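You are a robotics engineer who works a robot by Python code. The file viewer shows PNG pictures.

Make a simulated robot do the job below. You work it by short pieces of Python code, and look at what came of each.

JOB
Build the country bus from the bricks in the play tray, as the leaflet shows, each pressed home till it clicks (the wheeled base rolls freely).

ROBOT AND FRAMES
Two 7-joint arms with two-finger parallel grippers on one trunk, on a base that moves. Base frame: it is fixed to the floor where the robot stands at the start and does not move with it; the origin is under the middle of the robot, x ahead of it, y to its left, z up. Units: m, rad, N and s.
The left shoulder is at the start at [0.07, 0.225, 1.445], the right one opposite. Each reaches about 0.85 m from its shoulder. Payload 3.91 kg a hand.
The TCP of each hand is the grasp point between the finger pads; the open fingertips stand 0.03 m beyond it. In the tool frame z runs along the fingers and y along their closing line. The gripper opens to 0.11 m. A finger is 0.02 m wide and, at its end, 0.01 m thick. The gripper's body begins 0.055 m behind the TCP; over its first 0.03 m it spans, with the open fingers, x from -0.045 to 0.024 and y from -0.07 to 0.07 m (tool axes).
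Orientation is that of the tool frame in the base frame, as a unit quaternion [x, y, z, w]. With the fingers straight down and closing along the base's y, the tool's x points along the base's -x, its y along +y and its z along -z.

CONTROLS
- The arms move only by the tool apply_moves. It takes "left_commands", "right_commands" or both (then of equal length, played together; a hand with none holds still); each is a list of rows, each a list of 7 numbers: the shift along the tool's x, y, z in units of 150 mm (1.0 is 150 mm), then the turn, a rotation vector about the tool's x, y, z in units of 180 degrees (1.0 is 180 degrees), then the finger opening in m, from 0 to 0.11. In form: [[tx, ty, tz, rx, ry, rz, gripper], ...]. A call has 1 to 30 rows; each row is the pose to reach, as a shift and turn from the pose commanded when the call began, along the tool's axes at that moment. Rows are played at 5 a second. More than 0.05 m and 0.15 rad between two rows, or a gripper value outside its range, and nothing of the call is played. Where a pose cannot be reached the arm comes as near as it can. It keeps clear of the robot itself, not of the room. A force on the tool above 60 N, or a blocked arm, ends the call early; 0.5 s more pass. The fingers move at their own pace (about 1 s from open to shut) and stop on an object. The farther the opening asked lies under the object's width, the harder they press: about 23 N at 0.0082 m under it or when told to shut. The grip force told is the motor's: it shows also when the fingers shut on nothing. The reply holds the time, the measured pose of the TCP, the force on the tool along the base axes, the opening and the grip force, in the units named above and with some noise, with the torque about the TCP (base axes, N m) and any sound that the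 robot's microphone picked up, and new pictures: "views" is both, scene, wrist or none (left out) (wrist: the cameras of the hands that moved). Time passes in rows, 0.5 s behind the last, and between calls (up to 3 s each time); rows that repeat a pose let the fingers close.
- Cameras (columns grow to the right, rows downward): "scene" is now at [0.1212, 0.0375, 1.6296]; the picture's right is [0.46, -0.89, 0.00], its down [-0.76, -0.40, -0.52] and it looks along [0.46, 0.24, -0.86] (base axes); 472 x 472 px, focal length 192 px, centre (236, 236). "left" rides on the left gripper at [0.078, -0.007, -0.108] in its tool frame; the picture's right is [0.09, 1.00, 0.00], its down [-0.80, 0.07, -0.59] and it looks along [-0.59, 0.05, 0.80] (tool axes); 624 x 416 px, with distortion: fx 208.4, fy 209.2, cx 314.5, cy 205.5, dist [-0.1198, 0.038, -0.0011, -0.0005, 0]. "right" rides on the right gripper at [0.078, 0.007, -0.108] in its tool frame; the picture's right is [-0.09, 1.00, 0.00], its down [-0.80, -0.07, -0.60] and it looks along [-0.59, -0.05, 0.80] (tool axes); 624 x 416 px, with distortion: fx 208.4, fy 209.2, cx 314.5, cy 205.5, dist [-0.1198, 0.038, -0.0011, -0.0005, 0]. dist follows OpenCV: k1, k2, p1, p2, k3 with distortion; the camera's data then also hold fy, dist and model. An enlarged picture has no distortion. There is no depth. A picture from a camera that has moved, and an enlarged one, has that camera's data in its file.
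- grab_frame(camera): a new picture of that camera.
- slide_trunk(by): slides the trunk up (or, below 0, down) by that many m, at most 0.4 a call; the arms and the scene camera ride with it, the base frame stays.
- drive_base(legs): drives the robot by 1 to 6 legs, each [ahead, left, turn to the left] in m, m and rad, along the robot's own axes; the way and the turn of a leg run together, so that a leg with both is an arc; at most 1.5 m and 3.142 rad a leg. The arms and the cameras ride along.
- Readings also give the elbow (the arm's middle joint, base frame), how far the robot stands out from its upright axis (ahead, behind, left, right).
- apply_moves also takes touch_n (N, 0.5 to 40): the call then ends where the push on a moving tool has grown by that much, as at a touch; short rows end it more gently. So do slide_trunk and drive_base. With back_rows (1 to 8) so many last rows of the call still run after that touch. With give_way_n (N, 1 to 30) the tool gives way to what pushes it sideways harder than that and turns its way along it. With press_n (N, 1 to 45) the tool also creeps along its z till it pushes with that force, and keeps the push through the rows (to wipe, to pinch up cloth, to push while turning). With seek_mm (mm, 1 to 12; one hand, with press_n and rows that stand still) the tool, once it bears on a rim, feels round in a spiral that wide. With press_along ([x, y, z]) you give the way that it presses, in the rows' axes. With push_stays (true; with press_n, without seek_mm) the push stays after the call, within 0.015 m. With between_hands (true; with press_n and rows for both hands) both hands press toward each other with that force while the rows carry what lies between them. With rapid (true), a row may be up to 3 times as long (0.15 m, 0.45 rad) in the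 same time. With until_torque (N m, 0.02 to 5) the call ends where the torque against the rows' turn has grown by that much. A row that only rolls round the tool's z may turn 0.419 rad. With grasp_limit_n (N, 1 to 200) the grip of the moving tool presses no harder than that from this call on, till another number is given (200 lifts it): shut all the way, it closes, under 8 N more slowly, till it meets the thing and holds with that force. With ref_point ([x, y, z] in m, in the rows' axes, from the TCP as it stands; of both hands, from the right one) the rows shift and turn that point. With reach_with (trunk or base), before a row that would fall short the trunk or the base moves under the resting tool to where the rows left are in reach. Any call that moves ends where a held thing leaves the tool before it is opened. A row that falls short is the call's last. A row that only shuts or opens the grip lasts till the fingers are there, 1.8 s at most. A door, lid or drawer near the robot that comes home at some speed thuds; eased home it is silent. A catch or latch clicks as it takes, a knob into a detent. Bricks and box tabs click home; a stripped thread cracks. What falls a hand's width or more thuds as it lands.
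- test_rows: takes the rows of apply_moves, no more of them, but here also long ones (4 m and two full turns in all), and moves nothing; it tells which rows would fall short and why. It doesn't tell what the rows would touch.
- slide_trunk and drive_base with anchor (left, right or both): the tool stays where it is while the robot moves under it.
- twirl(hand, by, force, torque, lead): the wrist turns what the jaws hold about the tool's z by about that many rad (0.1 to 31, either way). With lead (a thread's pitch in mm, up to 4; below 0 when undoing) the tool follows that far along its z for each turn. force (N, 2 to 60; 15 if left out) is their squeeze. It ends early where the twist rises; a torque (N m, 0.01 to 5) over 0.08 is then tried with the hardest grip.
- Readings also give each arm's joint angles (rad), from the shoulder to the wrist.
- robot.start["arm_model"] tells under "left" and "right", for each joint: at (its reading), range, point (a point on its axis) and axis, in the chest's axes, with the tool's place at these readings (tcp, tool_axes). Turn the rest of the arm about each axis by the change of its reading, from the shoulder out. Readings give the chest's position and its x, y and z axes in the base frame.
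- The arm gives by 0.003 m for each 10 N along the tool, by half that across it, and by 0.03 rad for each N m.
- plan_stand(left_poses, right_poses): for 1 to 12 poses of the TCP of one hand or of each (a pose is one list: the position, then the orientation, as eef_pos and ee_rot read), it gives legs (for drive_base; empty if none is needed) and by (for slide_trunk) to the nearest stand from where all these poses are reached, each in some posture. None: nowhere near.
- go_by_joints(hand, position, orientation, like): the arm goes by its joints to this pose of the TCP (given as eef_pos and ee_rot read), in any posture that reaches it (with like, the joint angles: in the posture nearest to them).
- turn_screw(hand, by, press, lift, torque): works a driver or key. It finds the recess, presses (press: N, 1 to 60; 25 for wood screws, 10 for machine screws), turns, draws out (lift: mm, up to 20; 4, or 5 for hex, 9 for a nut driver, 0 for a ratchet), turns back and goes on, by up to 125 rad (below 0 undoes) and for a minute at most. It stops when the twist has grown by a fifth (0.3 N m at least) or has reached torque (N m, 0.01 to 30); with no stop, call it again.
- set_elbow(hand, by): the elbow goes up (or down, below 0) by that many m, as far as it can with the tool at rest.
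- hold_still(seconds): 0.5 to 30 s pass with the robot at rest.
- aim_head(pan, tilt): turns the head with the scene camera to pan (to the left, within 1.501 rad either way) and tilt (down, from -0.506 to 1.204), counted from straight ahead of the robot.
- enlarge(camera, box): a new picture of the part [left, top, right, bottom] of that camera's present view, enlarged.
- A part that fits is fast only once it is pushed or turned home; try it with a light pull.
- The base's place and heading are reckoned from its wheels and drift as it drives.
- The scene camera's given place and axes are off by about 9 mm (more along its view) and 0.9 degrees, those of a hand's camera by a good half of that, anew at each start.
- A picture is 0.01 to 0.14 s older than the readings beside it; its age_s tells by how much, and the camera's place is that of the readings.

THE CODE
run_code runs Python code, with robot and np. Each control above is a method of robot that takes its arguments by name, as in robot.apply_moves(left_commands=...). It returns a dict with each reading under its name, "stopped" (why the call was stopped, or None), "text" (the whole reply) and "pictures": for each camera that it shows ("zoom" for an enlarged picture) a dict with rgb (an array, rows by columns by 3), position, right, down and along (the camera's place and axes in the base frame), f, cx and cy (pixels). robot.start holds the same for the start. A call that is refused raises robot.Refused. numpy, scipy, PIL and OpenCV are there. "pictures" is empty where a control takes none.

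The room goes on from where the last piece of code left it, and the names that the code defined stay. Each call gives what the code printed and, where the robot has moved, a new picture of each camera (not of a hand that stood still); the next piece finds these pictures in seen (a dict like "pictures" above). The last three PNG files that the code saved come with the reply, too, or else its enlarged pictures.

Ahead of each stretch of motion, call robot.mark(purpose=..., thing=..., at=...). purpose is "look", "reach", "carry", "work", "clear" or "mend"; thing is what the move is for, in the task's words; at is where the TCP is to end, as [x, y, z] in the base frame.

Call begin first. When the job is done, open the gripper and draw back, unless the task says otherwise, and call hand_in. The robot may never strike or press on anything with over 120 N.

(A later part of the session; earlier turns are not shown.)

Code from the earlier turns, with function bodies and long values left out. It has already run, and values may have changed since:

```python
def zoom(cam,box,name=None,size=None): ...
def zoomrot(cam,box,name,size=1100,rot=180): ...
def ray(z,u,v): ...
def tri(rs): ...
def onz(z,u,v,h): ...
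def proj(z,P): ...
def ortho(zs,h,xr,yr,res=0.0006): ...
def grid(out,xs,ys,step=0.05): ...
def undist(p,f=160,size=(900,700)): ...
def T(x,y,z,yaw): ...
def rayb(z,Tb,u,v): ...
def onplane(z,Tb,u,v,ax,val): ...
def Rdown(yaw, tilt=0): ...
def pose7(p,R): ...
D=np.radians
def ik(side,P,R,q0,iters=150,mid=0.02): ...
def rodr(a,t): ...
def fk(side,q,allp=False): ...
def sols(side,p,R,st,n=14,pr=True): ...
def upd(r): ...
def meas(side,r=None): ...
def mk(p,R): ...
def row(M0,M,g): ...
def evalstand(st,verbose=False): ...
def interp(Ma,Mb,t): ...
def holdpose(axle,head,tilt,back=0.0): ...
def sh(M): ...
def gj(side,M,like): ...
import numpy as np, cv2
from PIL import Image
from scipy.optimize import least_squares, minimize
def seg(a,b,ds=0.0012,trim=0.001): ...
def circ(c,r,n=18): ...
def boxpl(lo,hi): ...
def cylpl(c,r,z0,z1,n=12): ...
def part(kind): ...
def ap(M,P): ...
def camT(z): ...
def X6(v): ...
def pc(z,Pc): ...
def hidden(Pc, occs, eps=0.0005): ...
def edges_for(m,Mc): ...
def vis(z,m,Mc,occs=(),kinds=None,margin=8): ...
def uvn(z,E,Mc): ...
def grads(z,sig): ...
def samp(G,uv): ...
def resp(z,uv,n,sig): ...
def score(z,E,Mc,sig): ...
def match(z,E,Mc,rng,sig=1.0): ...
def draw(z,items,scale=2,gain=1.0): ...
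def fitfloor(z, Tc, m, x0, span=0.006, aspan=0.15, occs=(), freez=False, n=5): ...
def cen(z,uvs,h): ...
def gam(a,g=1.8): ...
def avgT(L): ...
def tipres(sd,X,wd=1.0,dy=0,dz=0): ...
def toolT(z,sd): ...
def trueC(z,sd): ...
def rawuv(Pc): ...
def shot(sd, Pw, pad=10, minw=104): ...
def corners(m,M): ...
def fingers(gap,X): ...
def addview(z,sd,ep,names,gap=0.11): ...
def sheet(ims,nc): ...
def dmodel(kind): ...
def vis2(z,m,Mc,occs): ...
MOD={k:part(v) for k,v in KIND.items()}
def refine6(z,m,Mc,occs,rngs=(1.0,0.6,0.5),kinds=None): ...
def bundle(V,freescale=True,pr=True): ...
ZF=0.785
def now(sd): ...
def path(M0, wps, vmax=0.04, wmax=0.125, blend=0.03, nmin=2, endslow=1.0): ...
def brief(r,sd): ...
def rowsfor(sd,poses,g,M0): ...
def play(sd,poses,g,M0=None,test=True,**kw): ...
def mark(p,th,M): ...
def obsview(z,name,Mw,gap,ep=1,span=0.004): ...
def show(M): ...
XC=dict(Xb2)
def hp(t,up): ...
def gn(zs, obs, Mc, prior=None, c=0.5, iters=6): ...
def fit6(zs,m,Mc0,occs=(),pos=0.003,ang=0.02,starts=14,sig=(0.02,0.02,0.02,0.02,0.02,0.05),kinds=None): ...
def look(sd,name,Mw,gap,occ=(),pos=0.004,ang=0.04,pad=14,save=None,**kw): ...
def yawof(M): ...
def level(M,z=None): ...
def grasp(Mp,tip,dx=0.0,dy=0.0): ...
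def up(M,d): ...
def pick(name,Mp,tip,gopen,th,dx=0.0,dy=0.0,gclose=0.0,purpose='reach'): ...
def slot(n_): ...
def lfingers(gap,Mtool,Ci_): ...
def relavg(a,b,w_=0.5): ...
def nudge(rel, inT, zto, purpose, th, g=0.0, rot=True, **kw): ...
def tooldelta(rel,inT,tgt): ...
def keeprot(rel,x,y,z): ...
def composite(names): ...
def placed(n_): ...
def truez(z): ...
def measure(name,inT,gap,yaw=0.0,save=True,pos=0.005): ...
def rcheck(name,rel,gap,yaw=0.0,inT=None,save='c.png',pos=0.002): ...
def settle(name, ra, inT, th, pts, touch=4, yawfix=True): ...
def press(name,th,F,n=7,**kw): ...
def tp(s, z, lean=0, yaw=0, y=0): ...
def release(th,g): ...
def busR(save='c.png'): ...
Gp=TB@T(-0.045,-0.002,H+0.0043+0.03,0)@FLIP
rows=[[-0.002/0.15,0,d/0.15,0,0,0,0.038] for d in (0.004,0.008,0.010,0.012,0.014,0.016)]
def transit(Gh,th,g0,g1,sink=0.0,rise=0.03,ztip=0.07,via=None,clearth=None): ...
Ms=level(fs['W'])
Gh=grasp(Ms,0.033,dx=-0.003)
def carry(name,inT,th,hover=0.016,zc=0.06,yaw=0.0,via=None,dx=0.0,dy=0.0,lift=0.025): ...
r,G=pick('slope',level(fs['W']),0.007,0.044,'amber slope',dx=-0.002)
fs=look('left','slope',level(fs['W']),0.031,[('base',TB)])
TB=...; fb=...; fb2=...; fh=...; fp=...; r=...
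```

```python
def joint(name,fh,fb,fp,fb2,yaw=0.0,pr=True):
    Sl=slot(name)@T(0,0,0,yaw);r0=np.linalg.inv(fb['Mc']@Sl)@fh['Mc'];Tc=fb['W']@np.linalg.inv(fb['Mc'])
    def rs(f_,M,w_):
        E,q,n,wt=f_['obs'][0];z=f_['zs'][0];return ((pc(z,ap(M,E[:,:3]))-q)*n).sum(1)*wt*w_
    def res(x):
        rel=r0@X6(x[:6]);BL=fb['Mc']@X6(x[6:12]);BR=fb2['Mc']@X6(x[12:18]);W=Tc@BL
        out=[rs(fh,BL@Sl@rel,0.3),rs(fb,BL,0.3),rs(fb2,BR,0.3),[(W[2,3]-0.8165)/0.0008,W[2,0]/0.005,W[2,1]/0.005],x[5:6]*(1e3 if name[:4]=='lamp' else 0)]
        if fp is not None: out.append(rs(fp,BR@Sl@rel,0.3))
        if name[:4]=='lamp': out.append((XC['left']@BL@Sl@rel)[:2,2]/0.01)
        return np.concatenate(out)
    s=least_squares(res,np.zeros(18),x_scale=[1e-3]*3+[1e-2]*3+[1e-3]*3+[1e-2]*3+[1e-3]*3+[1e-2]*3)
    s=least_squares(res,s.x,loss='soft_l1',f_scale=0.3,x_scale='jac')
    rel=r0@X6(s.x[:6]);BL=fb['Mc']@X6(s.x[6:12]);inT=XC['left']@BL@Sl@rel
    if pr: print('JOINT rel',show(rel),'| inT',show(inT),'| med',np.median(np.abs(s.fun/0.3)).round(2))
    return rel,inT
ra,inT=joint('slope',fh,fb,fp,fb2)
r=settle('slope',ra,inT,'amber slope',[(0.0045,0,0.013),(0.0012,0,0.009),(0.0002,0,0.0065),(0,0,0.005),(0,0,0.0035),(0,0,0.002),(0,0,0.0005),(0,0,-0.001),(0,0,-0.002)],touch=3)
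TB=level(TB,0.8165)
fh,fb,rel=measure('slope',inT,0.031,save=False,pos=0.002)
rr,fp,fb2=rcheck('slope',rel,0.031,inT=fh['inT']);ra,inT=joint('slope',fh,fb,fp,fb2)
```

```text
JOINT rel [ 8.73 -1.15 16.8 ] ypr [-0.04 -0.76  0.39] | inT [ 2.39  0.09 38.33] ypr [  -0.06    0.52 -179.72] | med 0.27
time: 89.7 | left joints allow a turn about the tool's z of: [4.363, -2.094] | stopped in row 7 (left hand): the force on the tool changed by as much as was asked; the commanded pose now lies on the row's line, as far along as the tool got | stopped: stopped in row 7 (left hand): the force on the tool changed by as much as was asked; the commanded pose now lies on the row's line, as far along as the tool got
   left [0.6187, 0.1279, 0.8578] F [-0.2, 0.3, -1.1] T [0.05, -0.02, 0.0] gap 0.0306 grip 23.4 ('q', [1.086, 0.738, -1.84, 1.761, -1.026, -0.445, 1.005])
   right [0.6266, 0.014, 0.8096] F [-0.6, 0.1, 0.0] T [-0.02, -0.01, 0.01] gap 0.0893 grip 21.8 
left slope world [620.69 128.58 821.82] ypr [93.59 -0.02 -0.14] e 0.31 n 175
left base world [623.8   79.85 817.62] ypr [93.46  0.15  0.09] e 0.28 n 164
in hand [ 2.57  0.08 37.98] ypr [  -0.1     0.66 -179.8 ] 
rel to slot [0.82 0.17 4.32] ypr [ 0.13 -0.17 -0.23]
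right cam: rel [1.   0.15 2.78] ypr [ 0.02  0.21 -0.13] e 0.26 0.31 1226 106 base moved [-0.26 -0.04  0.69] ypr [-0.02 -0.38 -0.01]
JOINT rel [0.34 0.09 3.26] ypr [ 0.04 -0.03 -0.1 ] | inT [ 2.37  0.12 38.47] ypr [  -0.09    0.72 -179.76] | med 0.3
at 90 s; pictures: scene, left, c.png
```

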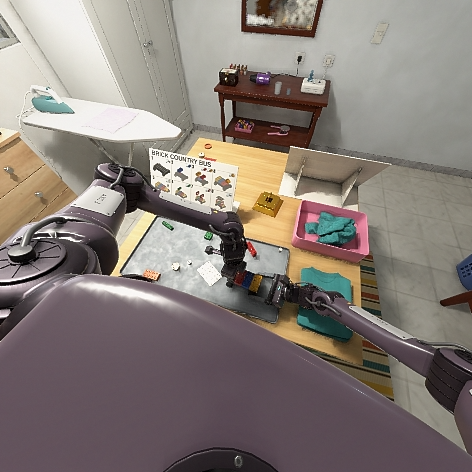

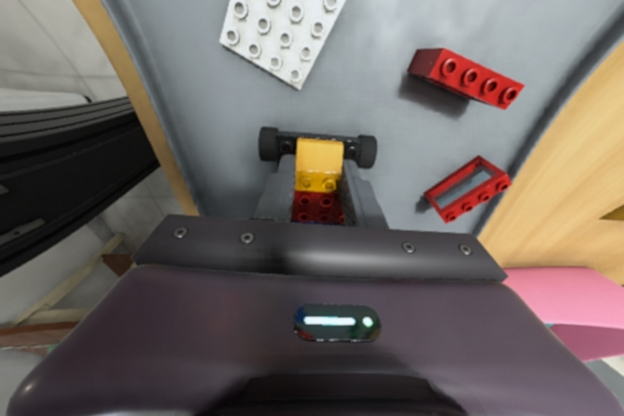

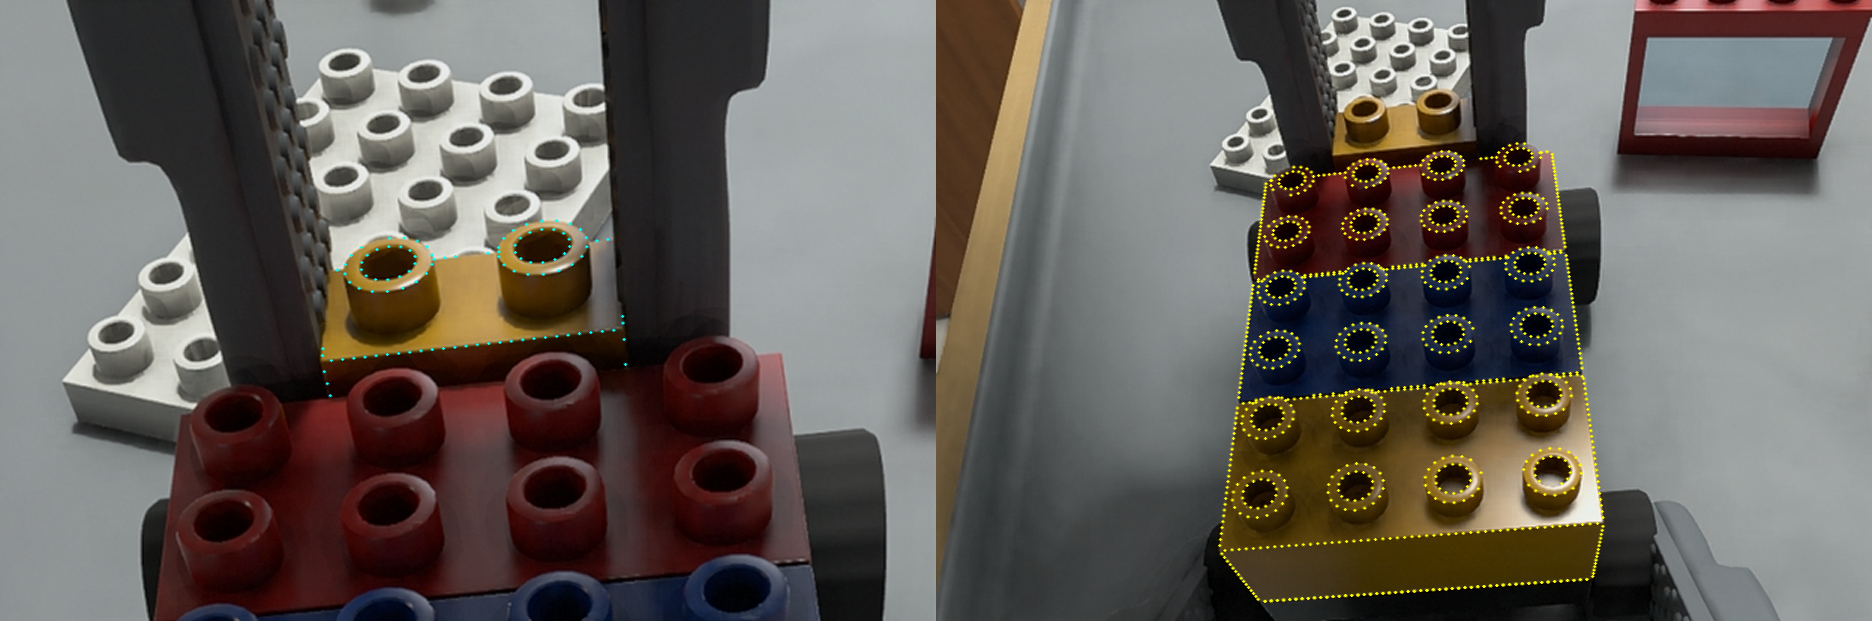

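```python
r=press('slope','amber slope',22,7)
fh,fb,rel=measure('slope',inT,0.031,save=False,pos=0.002)
rr,fp,fb2=rcheck('slope',T(0,0,0,0),0.031,inT=fh['inT']);ra,inT=joint('slope',fh,fb,fp,fb2)
```

```text
time: 91.3 | left joints allow a turn about the tool's z of: [4.363, -2.269] | heard: click | stopped: None
   left [0.6186, 0.1257, 0.8533] F [-3.2, 3.5, 22.1] T [0.16, 0.13, 0.0] gap 0.0306 grip 23.3 ('q', [1.077, 0.726, -1.838, 1.74, -1.019, -0.443, 0.995])
   right [0.6272, 0.012, 0.8109] F [1.5, -2.8, -0.8] T [-0.09, 0.03, -0.1] gap 0.0893 grip 21.2 
left slope world [620.1  129.7  816.45] ypr [93.61 -0.34 -0.19] e 0.32 n 182
left base world [622.95  81.1  815.83] ypr [93.29  0.2   0.02] e 0.28 n 144
in hand [ 2.5   0.14 38.18] ypr [  -0.14    0.79 -179.86] 
rel to slot [0.68 0.06 0.79] ypr [ 0.32 -0.54 -0.22]
right cam: rel [ 0.74  0.11 -0.28] ypr [-0.04 -0.14 -0.  ] e 0.26 0.48 1219 91 base moved [-0.2  -0.05  0.55] ypr [-0.02 -0.26 -0.01]
JOINT rel [0.32 0.1  0.1 ] ypr [ 0.19 -0.5   0.04] | inT [ 2.43  0.07 38.37] ypr [  -0.03    0.94 -179.63] | med 0.28
at 91 s; pictures: scene, left, c.png
```

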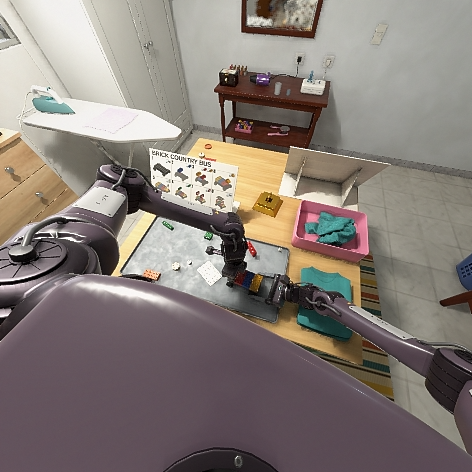

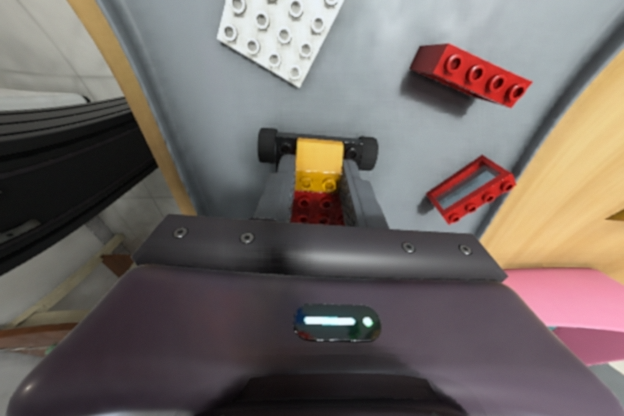

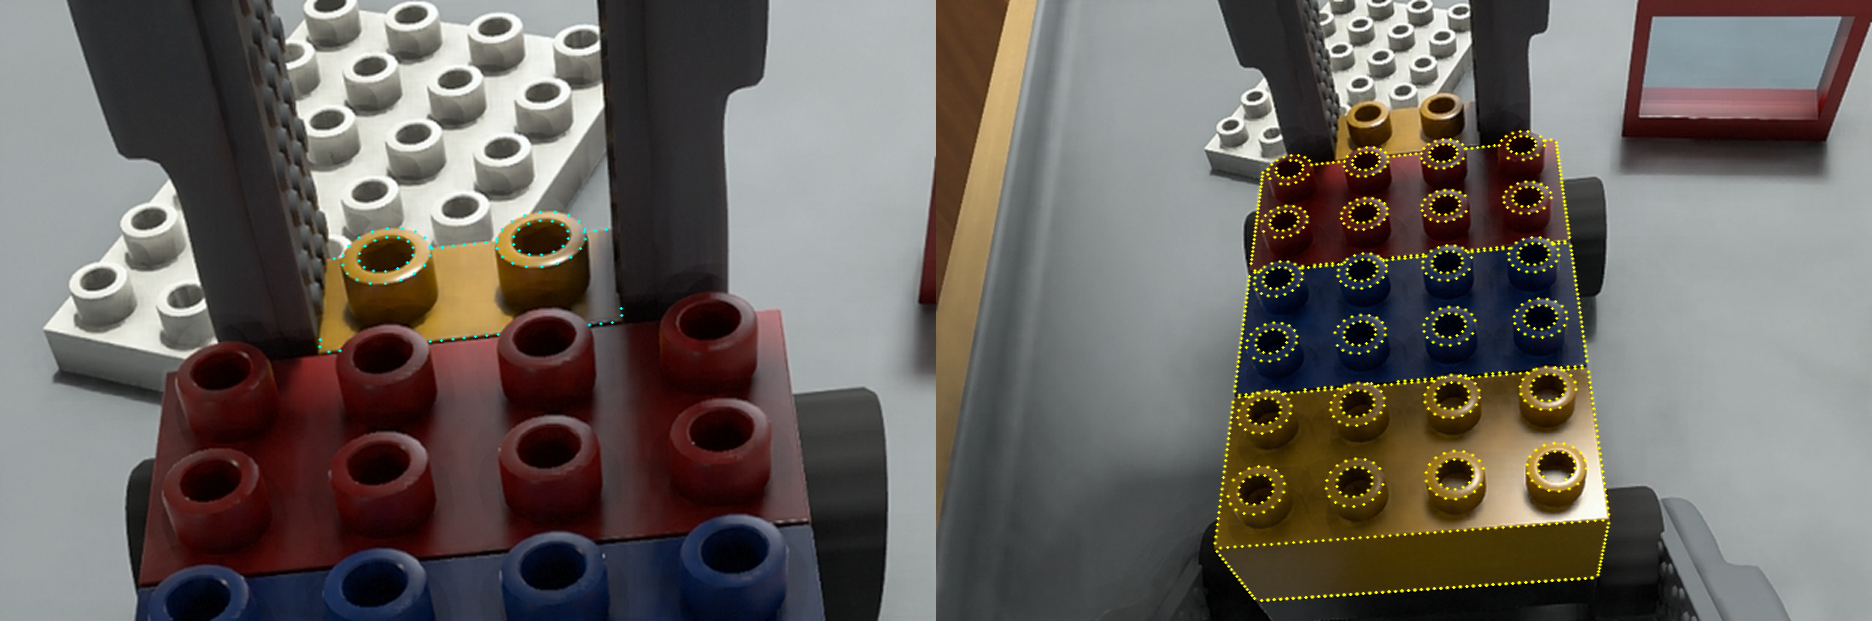

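```python
placed('slope');TB=level(fb['W'],0.8165)
release('amber slope',0.041)
Ml=T(0.5862,0.3318,0.7845,D(183.5))
Gh=grasp(Ml,0.034,dx=0.004)
r=transit(Gh,'first white lamp',0.041,0.03,sink=0.008,rise=0.022,ztip=0.075)
def looklamp(name,Mw,gap,zf=None,save='a.png',occ=(),pos=0.004):
    # standing lamp: upright, on the tray floor (height zf, soft)
    z=shot('left',corners(MOD[name],Mw),14);Tc=trueC(z,'left');Ci_=np.linalg.inv(Tc)
    oc=[fingers(gap,XC['left'])]+[(MOD[n_]['occ'],Ci_@M) for n_,M in occ]
    x,e,E=fitfloor(z,Tc,MOD[name],[Mw[0,3],Mw[1,3],Mw[2,3],yawof(Mw)],pos,0,oc,n=5)
    f_=fit6(z,MOD[name],Ci_@T(x[0],x[1],x[2],yawof(Mw)),oc,0.0005,0,4,sig=(0.002,0.002,zf or 0.002,0.003,0.003,1e-4))
    f_['W']=Tc@f_['Mc'];f_['inT']=XC['left']@f_['Mc'];print(name,'world',show(f_['W']),'inT',show(f_['inT']),f_['e'],f_['n'])
    if save: Image.fromarray(draw(z,[(f_['obs'][0][0],f_['Mc'],(0,0,255))],2,1.0)).save(save)
    return f_
fl=looklamp('lamp1',Ml,0.03);print(show(np.linalg.inv(Gh)@now('left')))
ft=look('left','tan',T(0.545,0.371,0.7845,D(137)),0.03);fpl=look('left','plate',T(0.588,0.229,0.7845,D(68.4)),0.03)
zK=zoom('scene',[270,190,350,270],'b.png',1000)
f_=busR()
```

```text
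time: 93.2 | left joints allow a turn about the tool's z of: [4.363, -2.094] | stopped: None
   left [0.6189, 0.1275, 0.8563] F [0.9, -0.7, 0.3] T [0.03, -0.02, -0.02] gap 0.0408 grip 0.0 ('q', [1.077, 0.731, -1.836, 1.749, -1.021, -0.449, 0.998])
   right [0.6272, 0.0137, 0.8107] F [0.5, 0.1, -0.4] T [-0.01, -0.01, -0.02] gap 0.0893 grip 21.5 
time: 97.5 | left joints allow a turn about the tool's z of: [5.061, -1.047] | stopped: None
   left [0.5786, 0.3312, 0.8499] F [0.2, 0.5, 0.0] T [0.0, -0.02, 0.01] gap 0.0295 grip 0.0 ('q', [0.894, 1.281, -1.707, 1.775, -0.827, -0.319, 2.014])
   right [0.6273, 0.0139, 0.8106] F [-0.1, -0.8, 0.0] T [0.01, -0.03, 0.01] gap 0.0893 grip 22.4 
lamp1 world [588.51 330.95 784.44] ypr [-176.5     0.02    0.  ] inT [-8.79 -0.91 64.25] ypr [  -0.     -0.09 -179.96] 0.42 135
[ 2.45 -0.12 -0.2 ] ypr [ 0.    0.07 -0.04]
left tan world [545.49 372.19 783.94] ypr [136.87  -0.1    0.02] e 0.47 n 254
left plate world [588.31 230.26 784.3 ] ypr [68.36 -0.08  0.03] e 0.31 n 1089
bus from right: e 0.23 1334 moved [-0.07 -0.02  0.34] ypr [-0.02 -0.11  0.01]
at 98 s; pictures: scene, left, a.png, b.png, c.png
```

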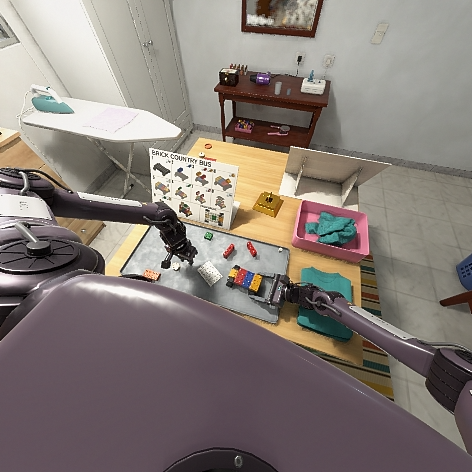

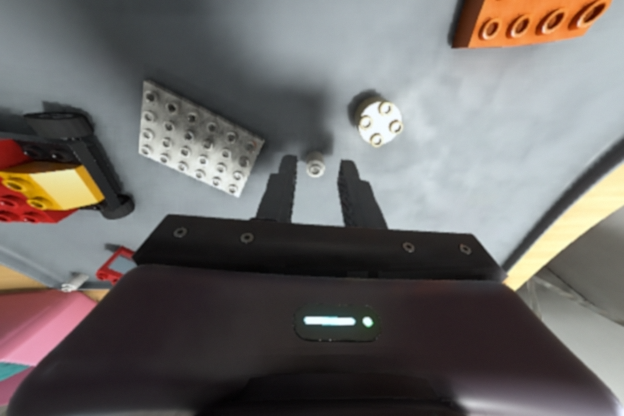

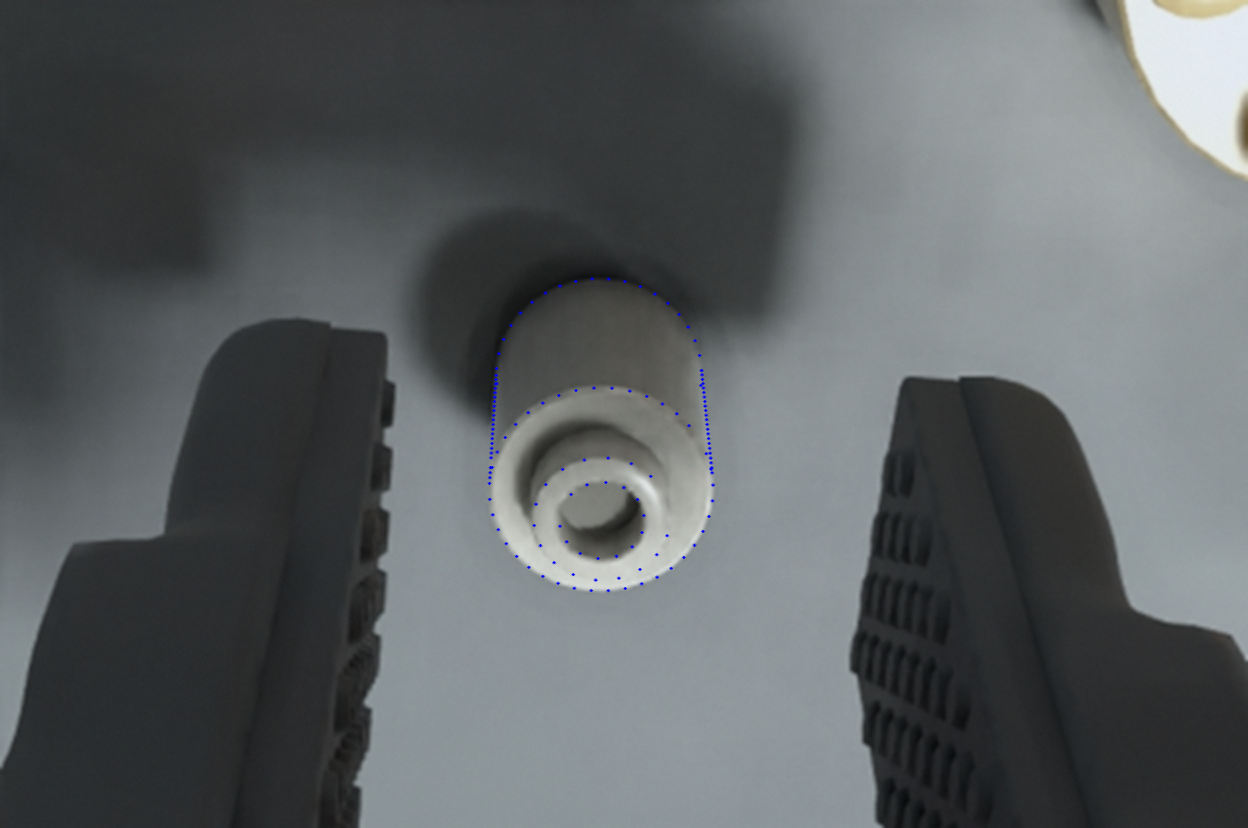

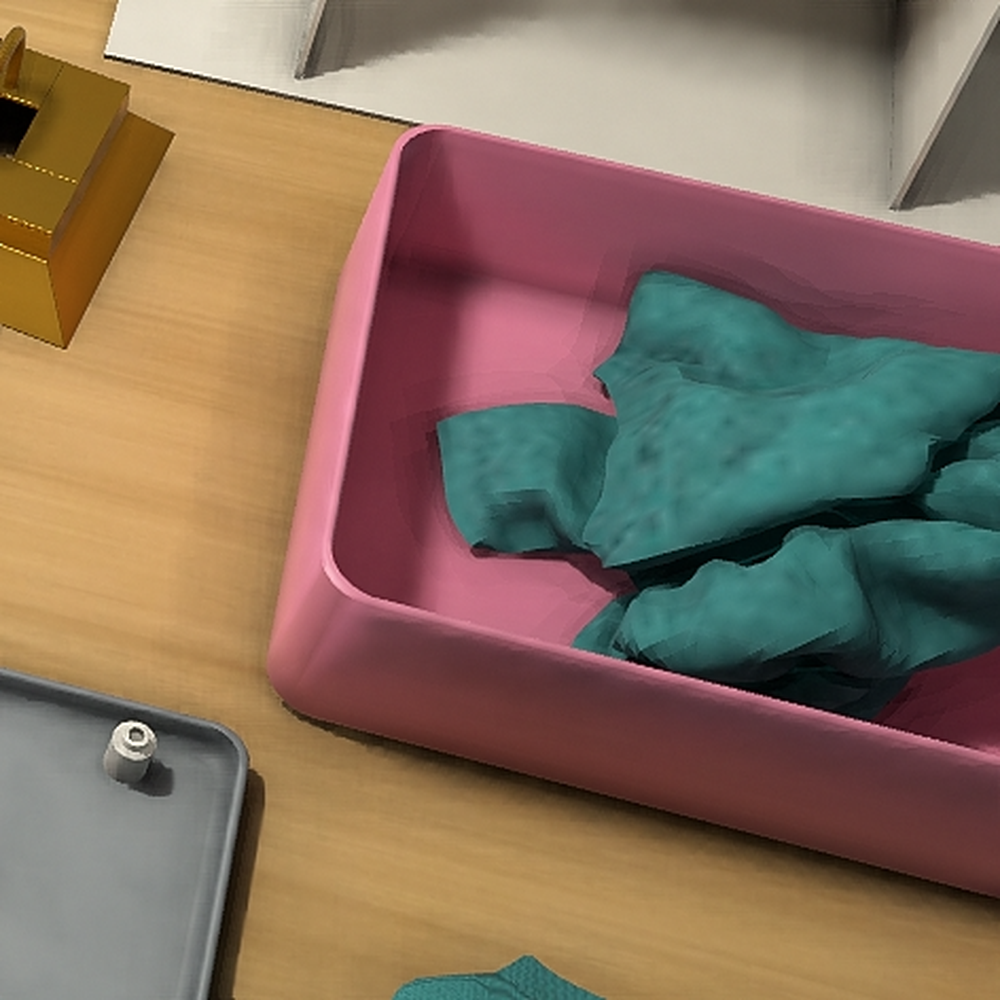

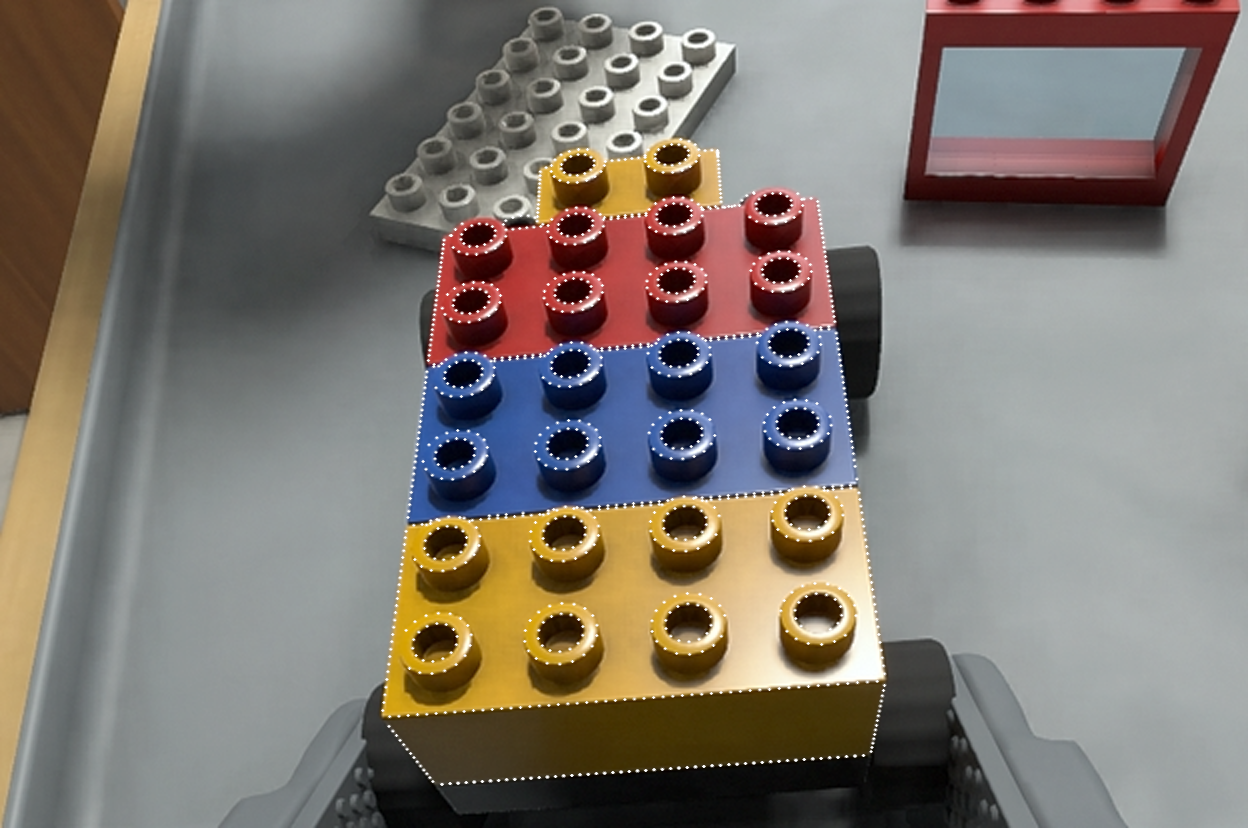

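```python
r,G=pick('lamp1',level(fl['W']),0.007,0.03,'first white lamp',dx=0.0045)
fl=looklamp('lamp1',level(fl['W']),0.0145,pos=0.002);print(show(np.linalg.inv(G)@now('left')))
fpl=look('left','plate',T(0.588,0.230,0.7845,D(68.4)),0.015)
```

```text
time: 99.0 | left joints allow a turn about the tool's z of: [5.236, -1.047] | stopped: None
   left [0.5843, 0.3319, 0.8215] F [0.8, -0.1, -0.6] T [0.0, 0.02, 0.01] gap 0.0295 grip 0.0 ('q', [0.852, 1.213, -1.717, 1.677, -0.771, -0.307, 1.984])
   right [0.6273, 0.014, 0.8106] F [0.2, 0.1, 0.5] T [0.01, -0.02, 0.0] gap 0.0893 grip 22.1 
time: 99.8 | left joints allow a turn about the tool's z of: [5.236, -1.047] | stopped: None
   left [0.583, 0.3312, 0.8208] F [0.0, -0.2, 1.1] T [-0.04, -0.04, 0.04] gap 0.0146 grip 23.4 ('q', [0.852, 1.215, -1.717, 1.679, -0.768, -0.307, 1.984])
   right [0.6272, 0.0138, 0.8106] F [0.1, -0.6, 0.4] T [-0.01, -0.04, -0.02] gap 0.0893 grip 21.7 
lamp1 world [587.53 332.41 783.91] ypr [-176.5     0.02   -0.  ] inT [-4.4   0.16 36.89] ypr [  0.02  -0.01 179.93] 0.63 75
[0.8  1.39 0.64] ypr [-0.02 -0.01  0.07]
left plate world [587.44 230.76 783.55] ypr [68.39 -0.07  0.03] e 0.32 n 1014
at 100 s; pictures: scene, left, a.png
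```

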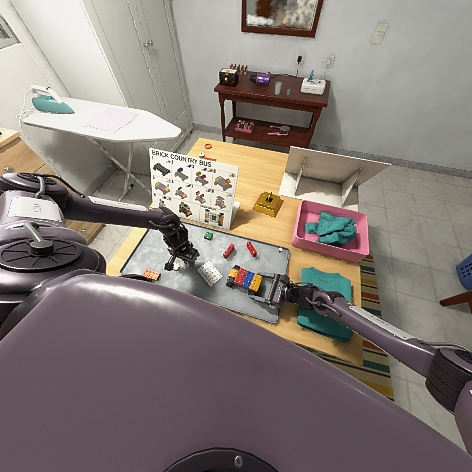

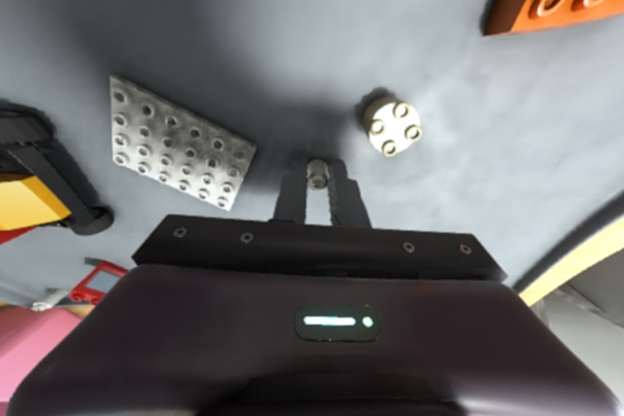

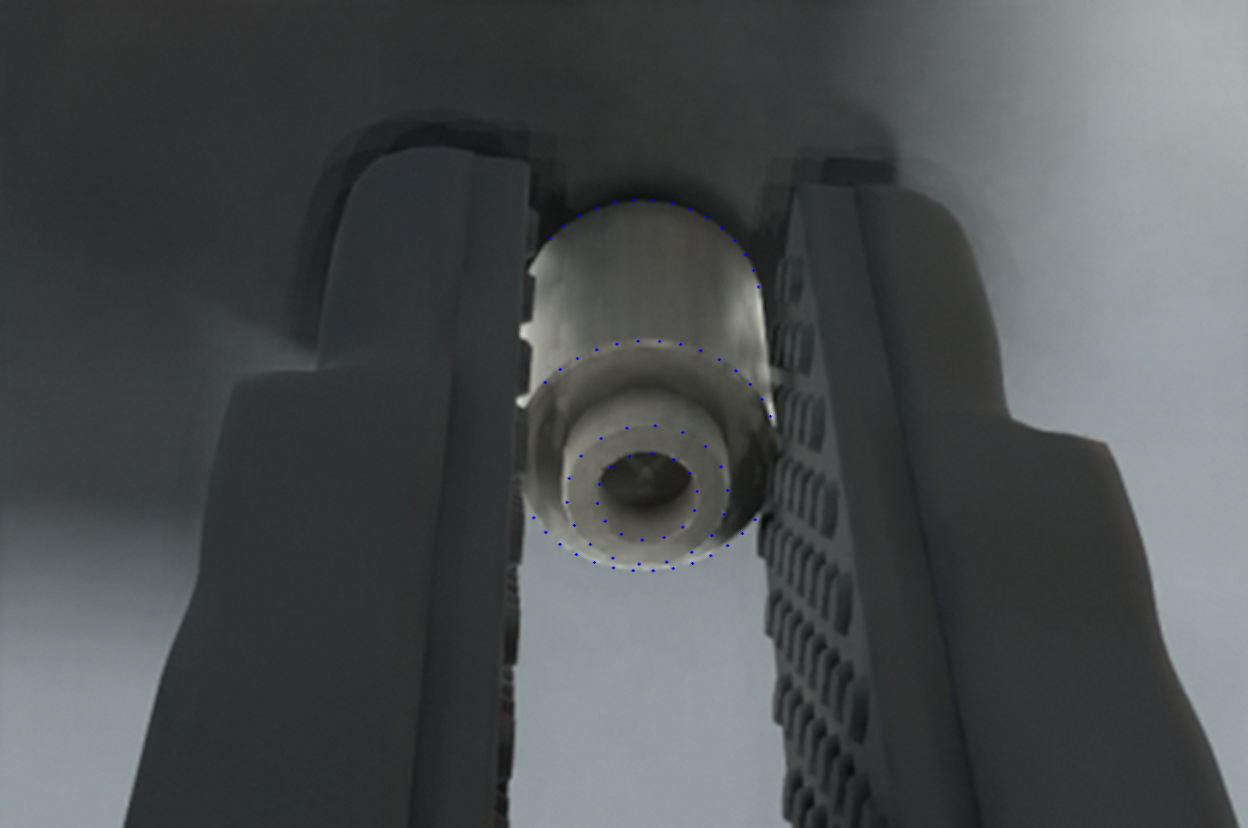

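```python
inT=fl['inT'];Y=D(90)
r,Gt=carry('lamp1',inT,'first white lamp',hover=0.019,dx=0.003,dy=0.003,zc=0.055,yaw=Y)
fh,fb,rel=measure('lamp1',inT,0.0145,yaw=Y);TB=level(fb['W'],0.8165);print(show(np.linalg.inv(Gt)@now('left')))
rr,fp,fb2=rcheck('lamp1',rel,0.0145,yaw=Y,inT=fh['inT'])
print('by floor-based in-hand pose',show(np.linalg.inv(fb['W']@slot('lamp1')@T(0,0,0,Y))@fb['tool']@inT))
```

```text
time: 102.0 | left joints allow a turn about the tool's z of: [5.934, -0.524] | stopped: None
   left [0.5893, 0.1374, 0.8719] F [-0.4, -0.6, 0.4] T [-0.02, -0.01, 0.01] gap 0.0146 grip 23.0 ('q', [0.965, 0.833, -1.689, 1.881, -1.124, -0.539, 2.58])
   right [0.6273, 0.0137, 0.8107] F [1.0, 0.7, -0.2] T [-0.01, -0.03, -0.02] gap 0.0893 grip 21.7 
left lamp1 world [593.23 138.24 835.01] ypr [-176.65    0.05   -0.11] e 0.5 n 70
left base world [623.51  84.51 815.75] ypr [93.62 -0.1   0.08] e 0.27 n 928
in hand [-4.44  0.14 37.07] ypr [  0.02  -0.06 179.89] 
rel to slot [ 2.85  0.43 19.12] ypr [-0.27  0.12 -0.01]
[-0.58 -0.28  0.31] ypr [-0.06  0.   -0.07]
right cam: rel [ 3.07 -0.7  18.83] ypr [-0.27 -0.12 -0.03] e 0.23 0.34 1337 45 base moved [-0.08 -0.05  0.29] ypr [-0.03 -0.03 -0.01]
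by floor-based in-hand pose [ 2.88  0.42 19.3 ] ypr [-0.27  0.07  0.03]
at 102 s; pictures: scene, left, a.png, b.png, c.png
```

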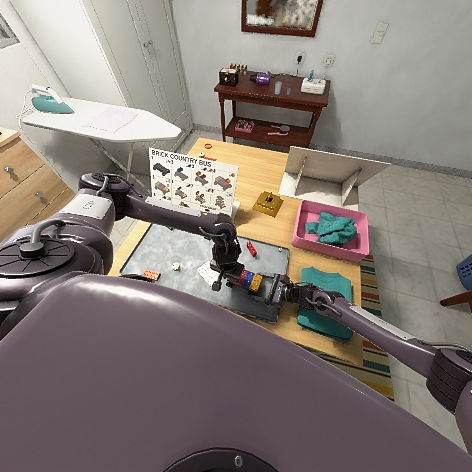

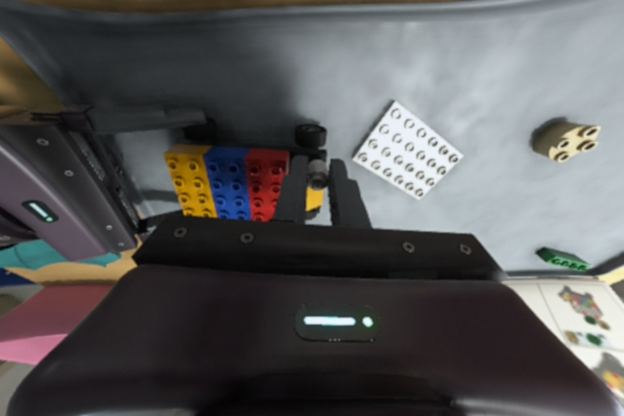

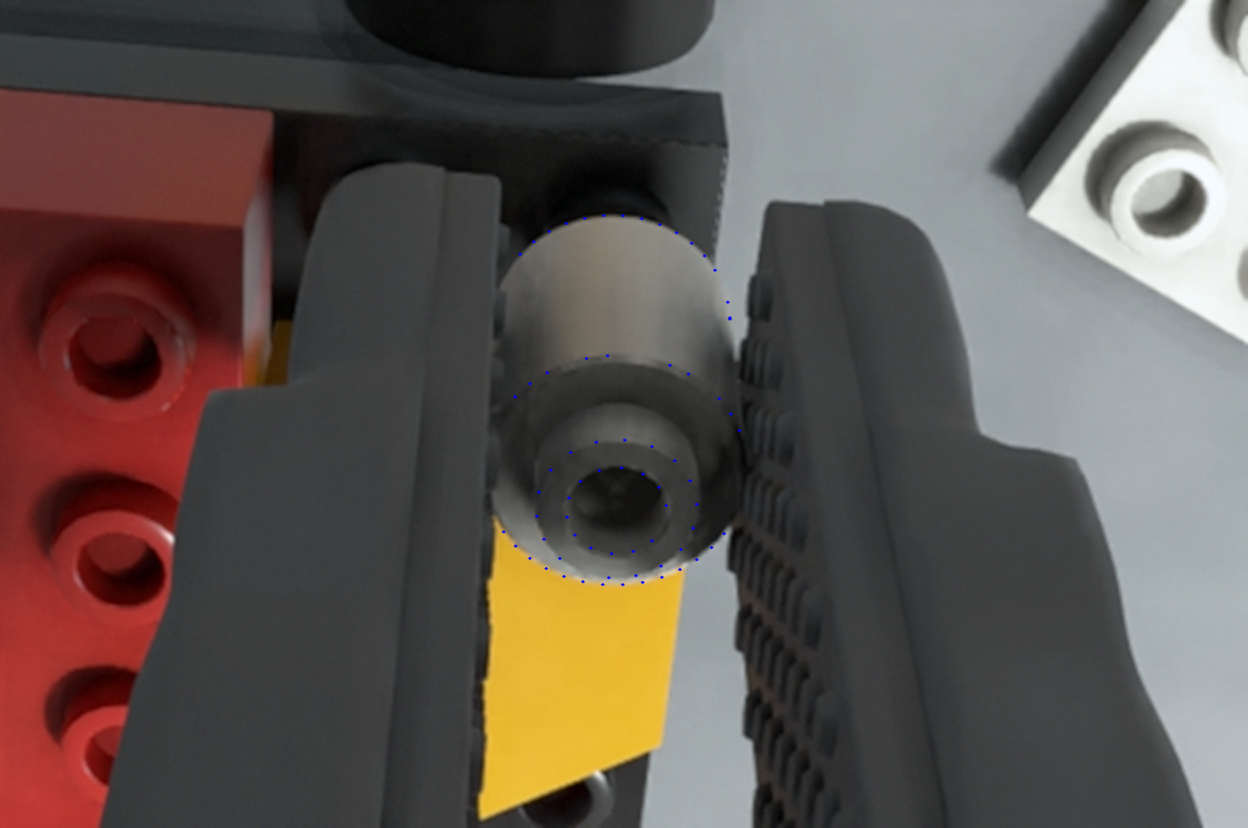

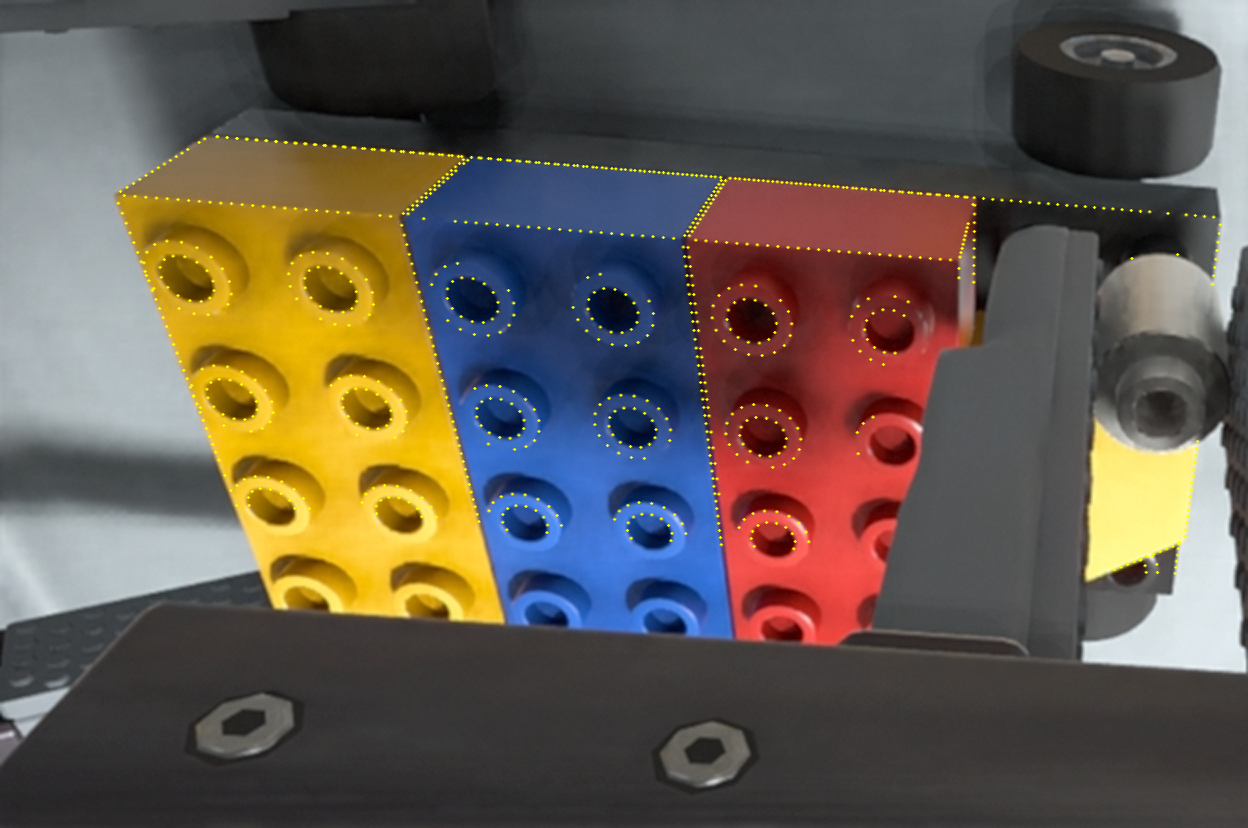

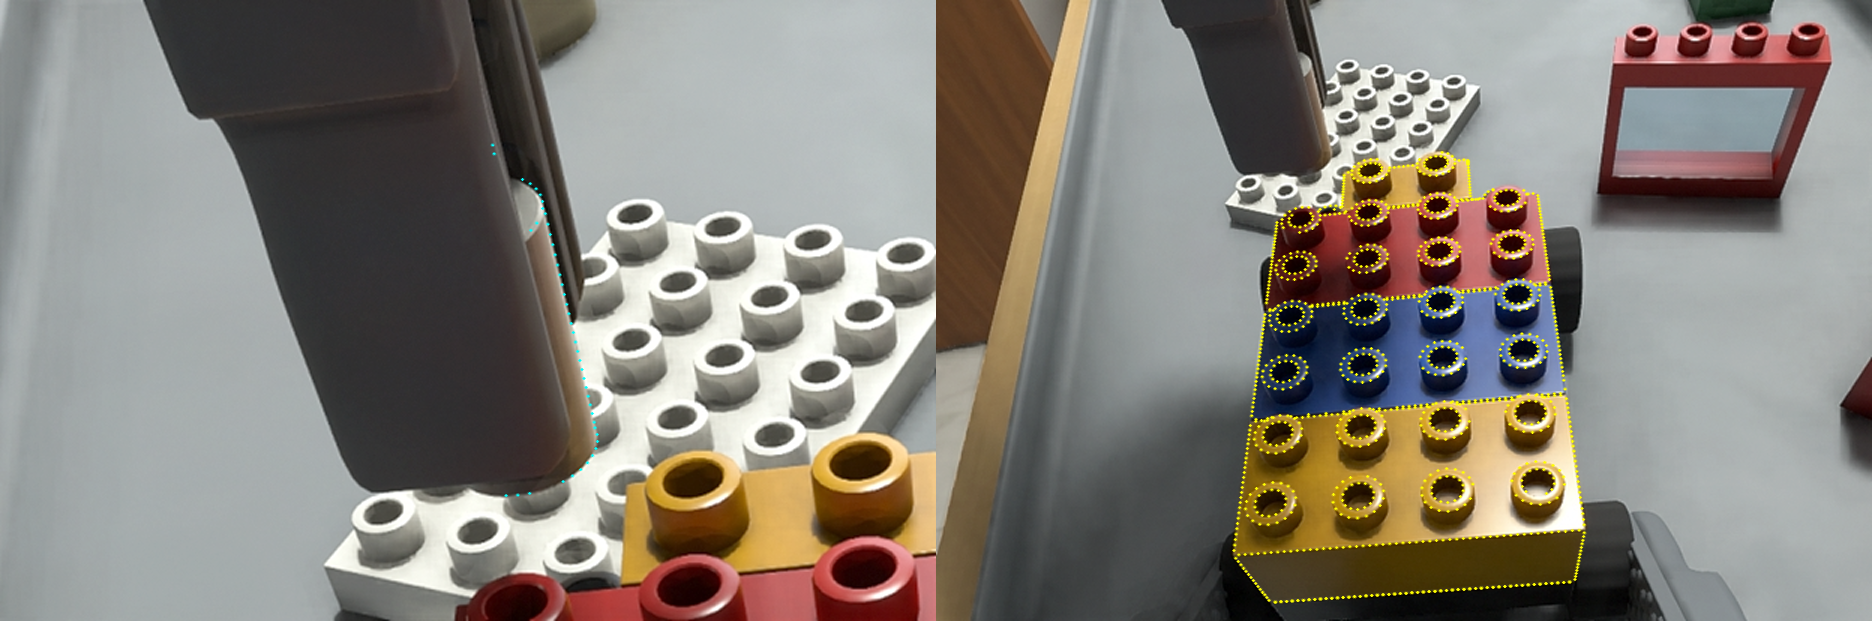

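```python
ra,inT=joint('lamp1',fh,fb,fp,fb2,yaw=Y)
r=settle('lamp1',ra,inT,'first white lamp',[(0.0015,0,0.014),(0.0006,0,0.0095),(0.0001,0,0.0065),(0,0,0.005),(0,0,0.0035),(0,0,0.002),(0,0,0.0005),(0,0,-0.001),(0,0,-0.002)],touch=2.5)
fh,fb,rel=measure('lamp1',inT,0.0145,yaw=Y,pos=0.002)
rr,fp,fb2=rcheck('lamp1',rel,0.0145,yaw=Y,inT=fh['inT']);ra,inT=joint('lamp1',fh,fb,None,fb2,yaw=Y)
```

```text
JOINT rel [ 2.89  0.48 19.24] ypr [-0.27 -0.08  0.08] | inT [-4.38  0.1  37.  ] ypr [   0.01    0.07 -180.  ] | med 0.26
time: 104.0 | left joints allow a turn about the tool's z of: [5.934, -0.524] | stopped in row 7 (left hand): the force on the tool changed by as much as was asked; the commanded pose now lies on the row's line, as far along as the tool got | stopped: stopped in row 7 (left hand): the force on the tool changed by as much as was asked; the commanded pose now lies on the row's line, as far along as the tool got
   left [0.5937, 0.1389, 0.8581] F [-0.1, 0.2, 0.2] T [0.01, -0.02, -0.02] gap 0.0146 grip 23.0 ('q', [0.942, 0.817, -1.696, 1.833, -1.084, -0.543, 2.536])
   right [0.6274, 0.0136, 0.8106] F [0.1, -0.8, 0.1] T [-0.05, 0.01, -0.03] gap 0.0893 grip 22.1 
left lamp1 world [596.86 137.63 820.41] ypr [-176.5    -0.04   -0.12] e 0.45 n 70
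left base world [624.21  83.46 815.49] ypr [93.72 -0.07  0.17] e 0.28 n 791
in hand [-4.3   0.19 36.85] ypr [  0.01   0.03 179.78] 
rel to slot [-0.21  0.17  4.79] ypr [-0.22  0.13 -0.06]
right cam: rel [-0.52  0.31  4.41] ypr [-0.22  0.1  -0.06] e 0.25 0.09 1336 21 base moved [-0.08 -0.01  0.37] ypr [-0.02 -0.11  0.02]
JOINT rel [-0.18  0.19  4.84] ypr [-0.22  0.08 -0.08] | inT [-4.28  0.18 36.8 ] ypr [  0.02   0.04 179.78] | med 0.26
at 104 s; pictures: scene, left, a.png, b.png, c.png
```

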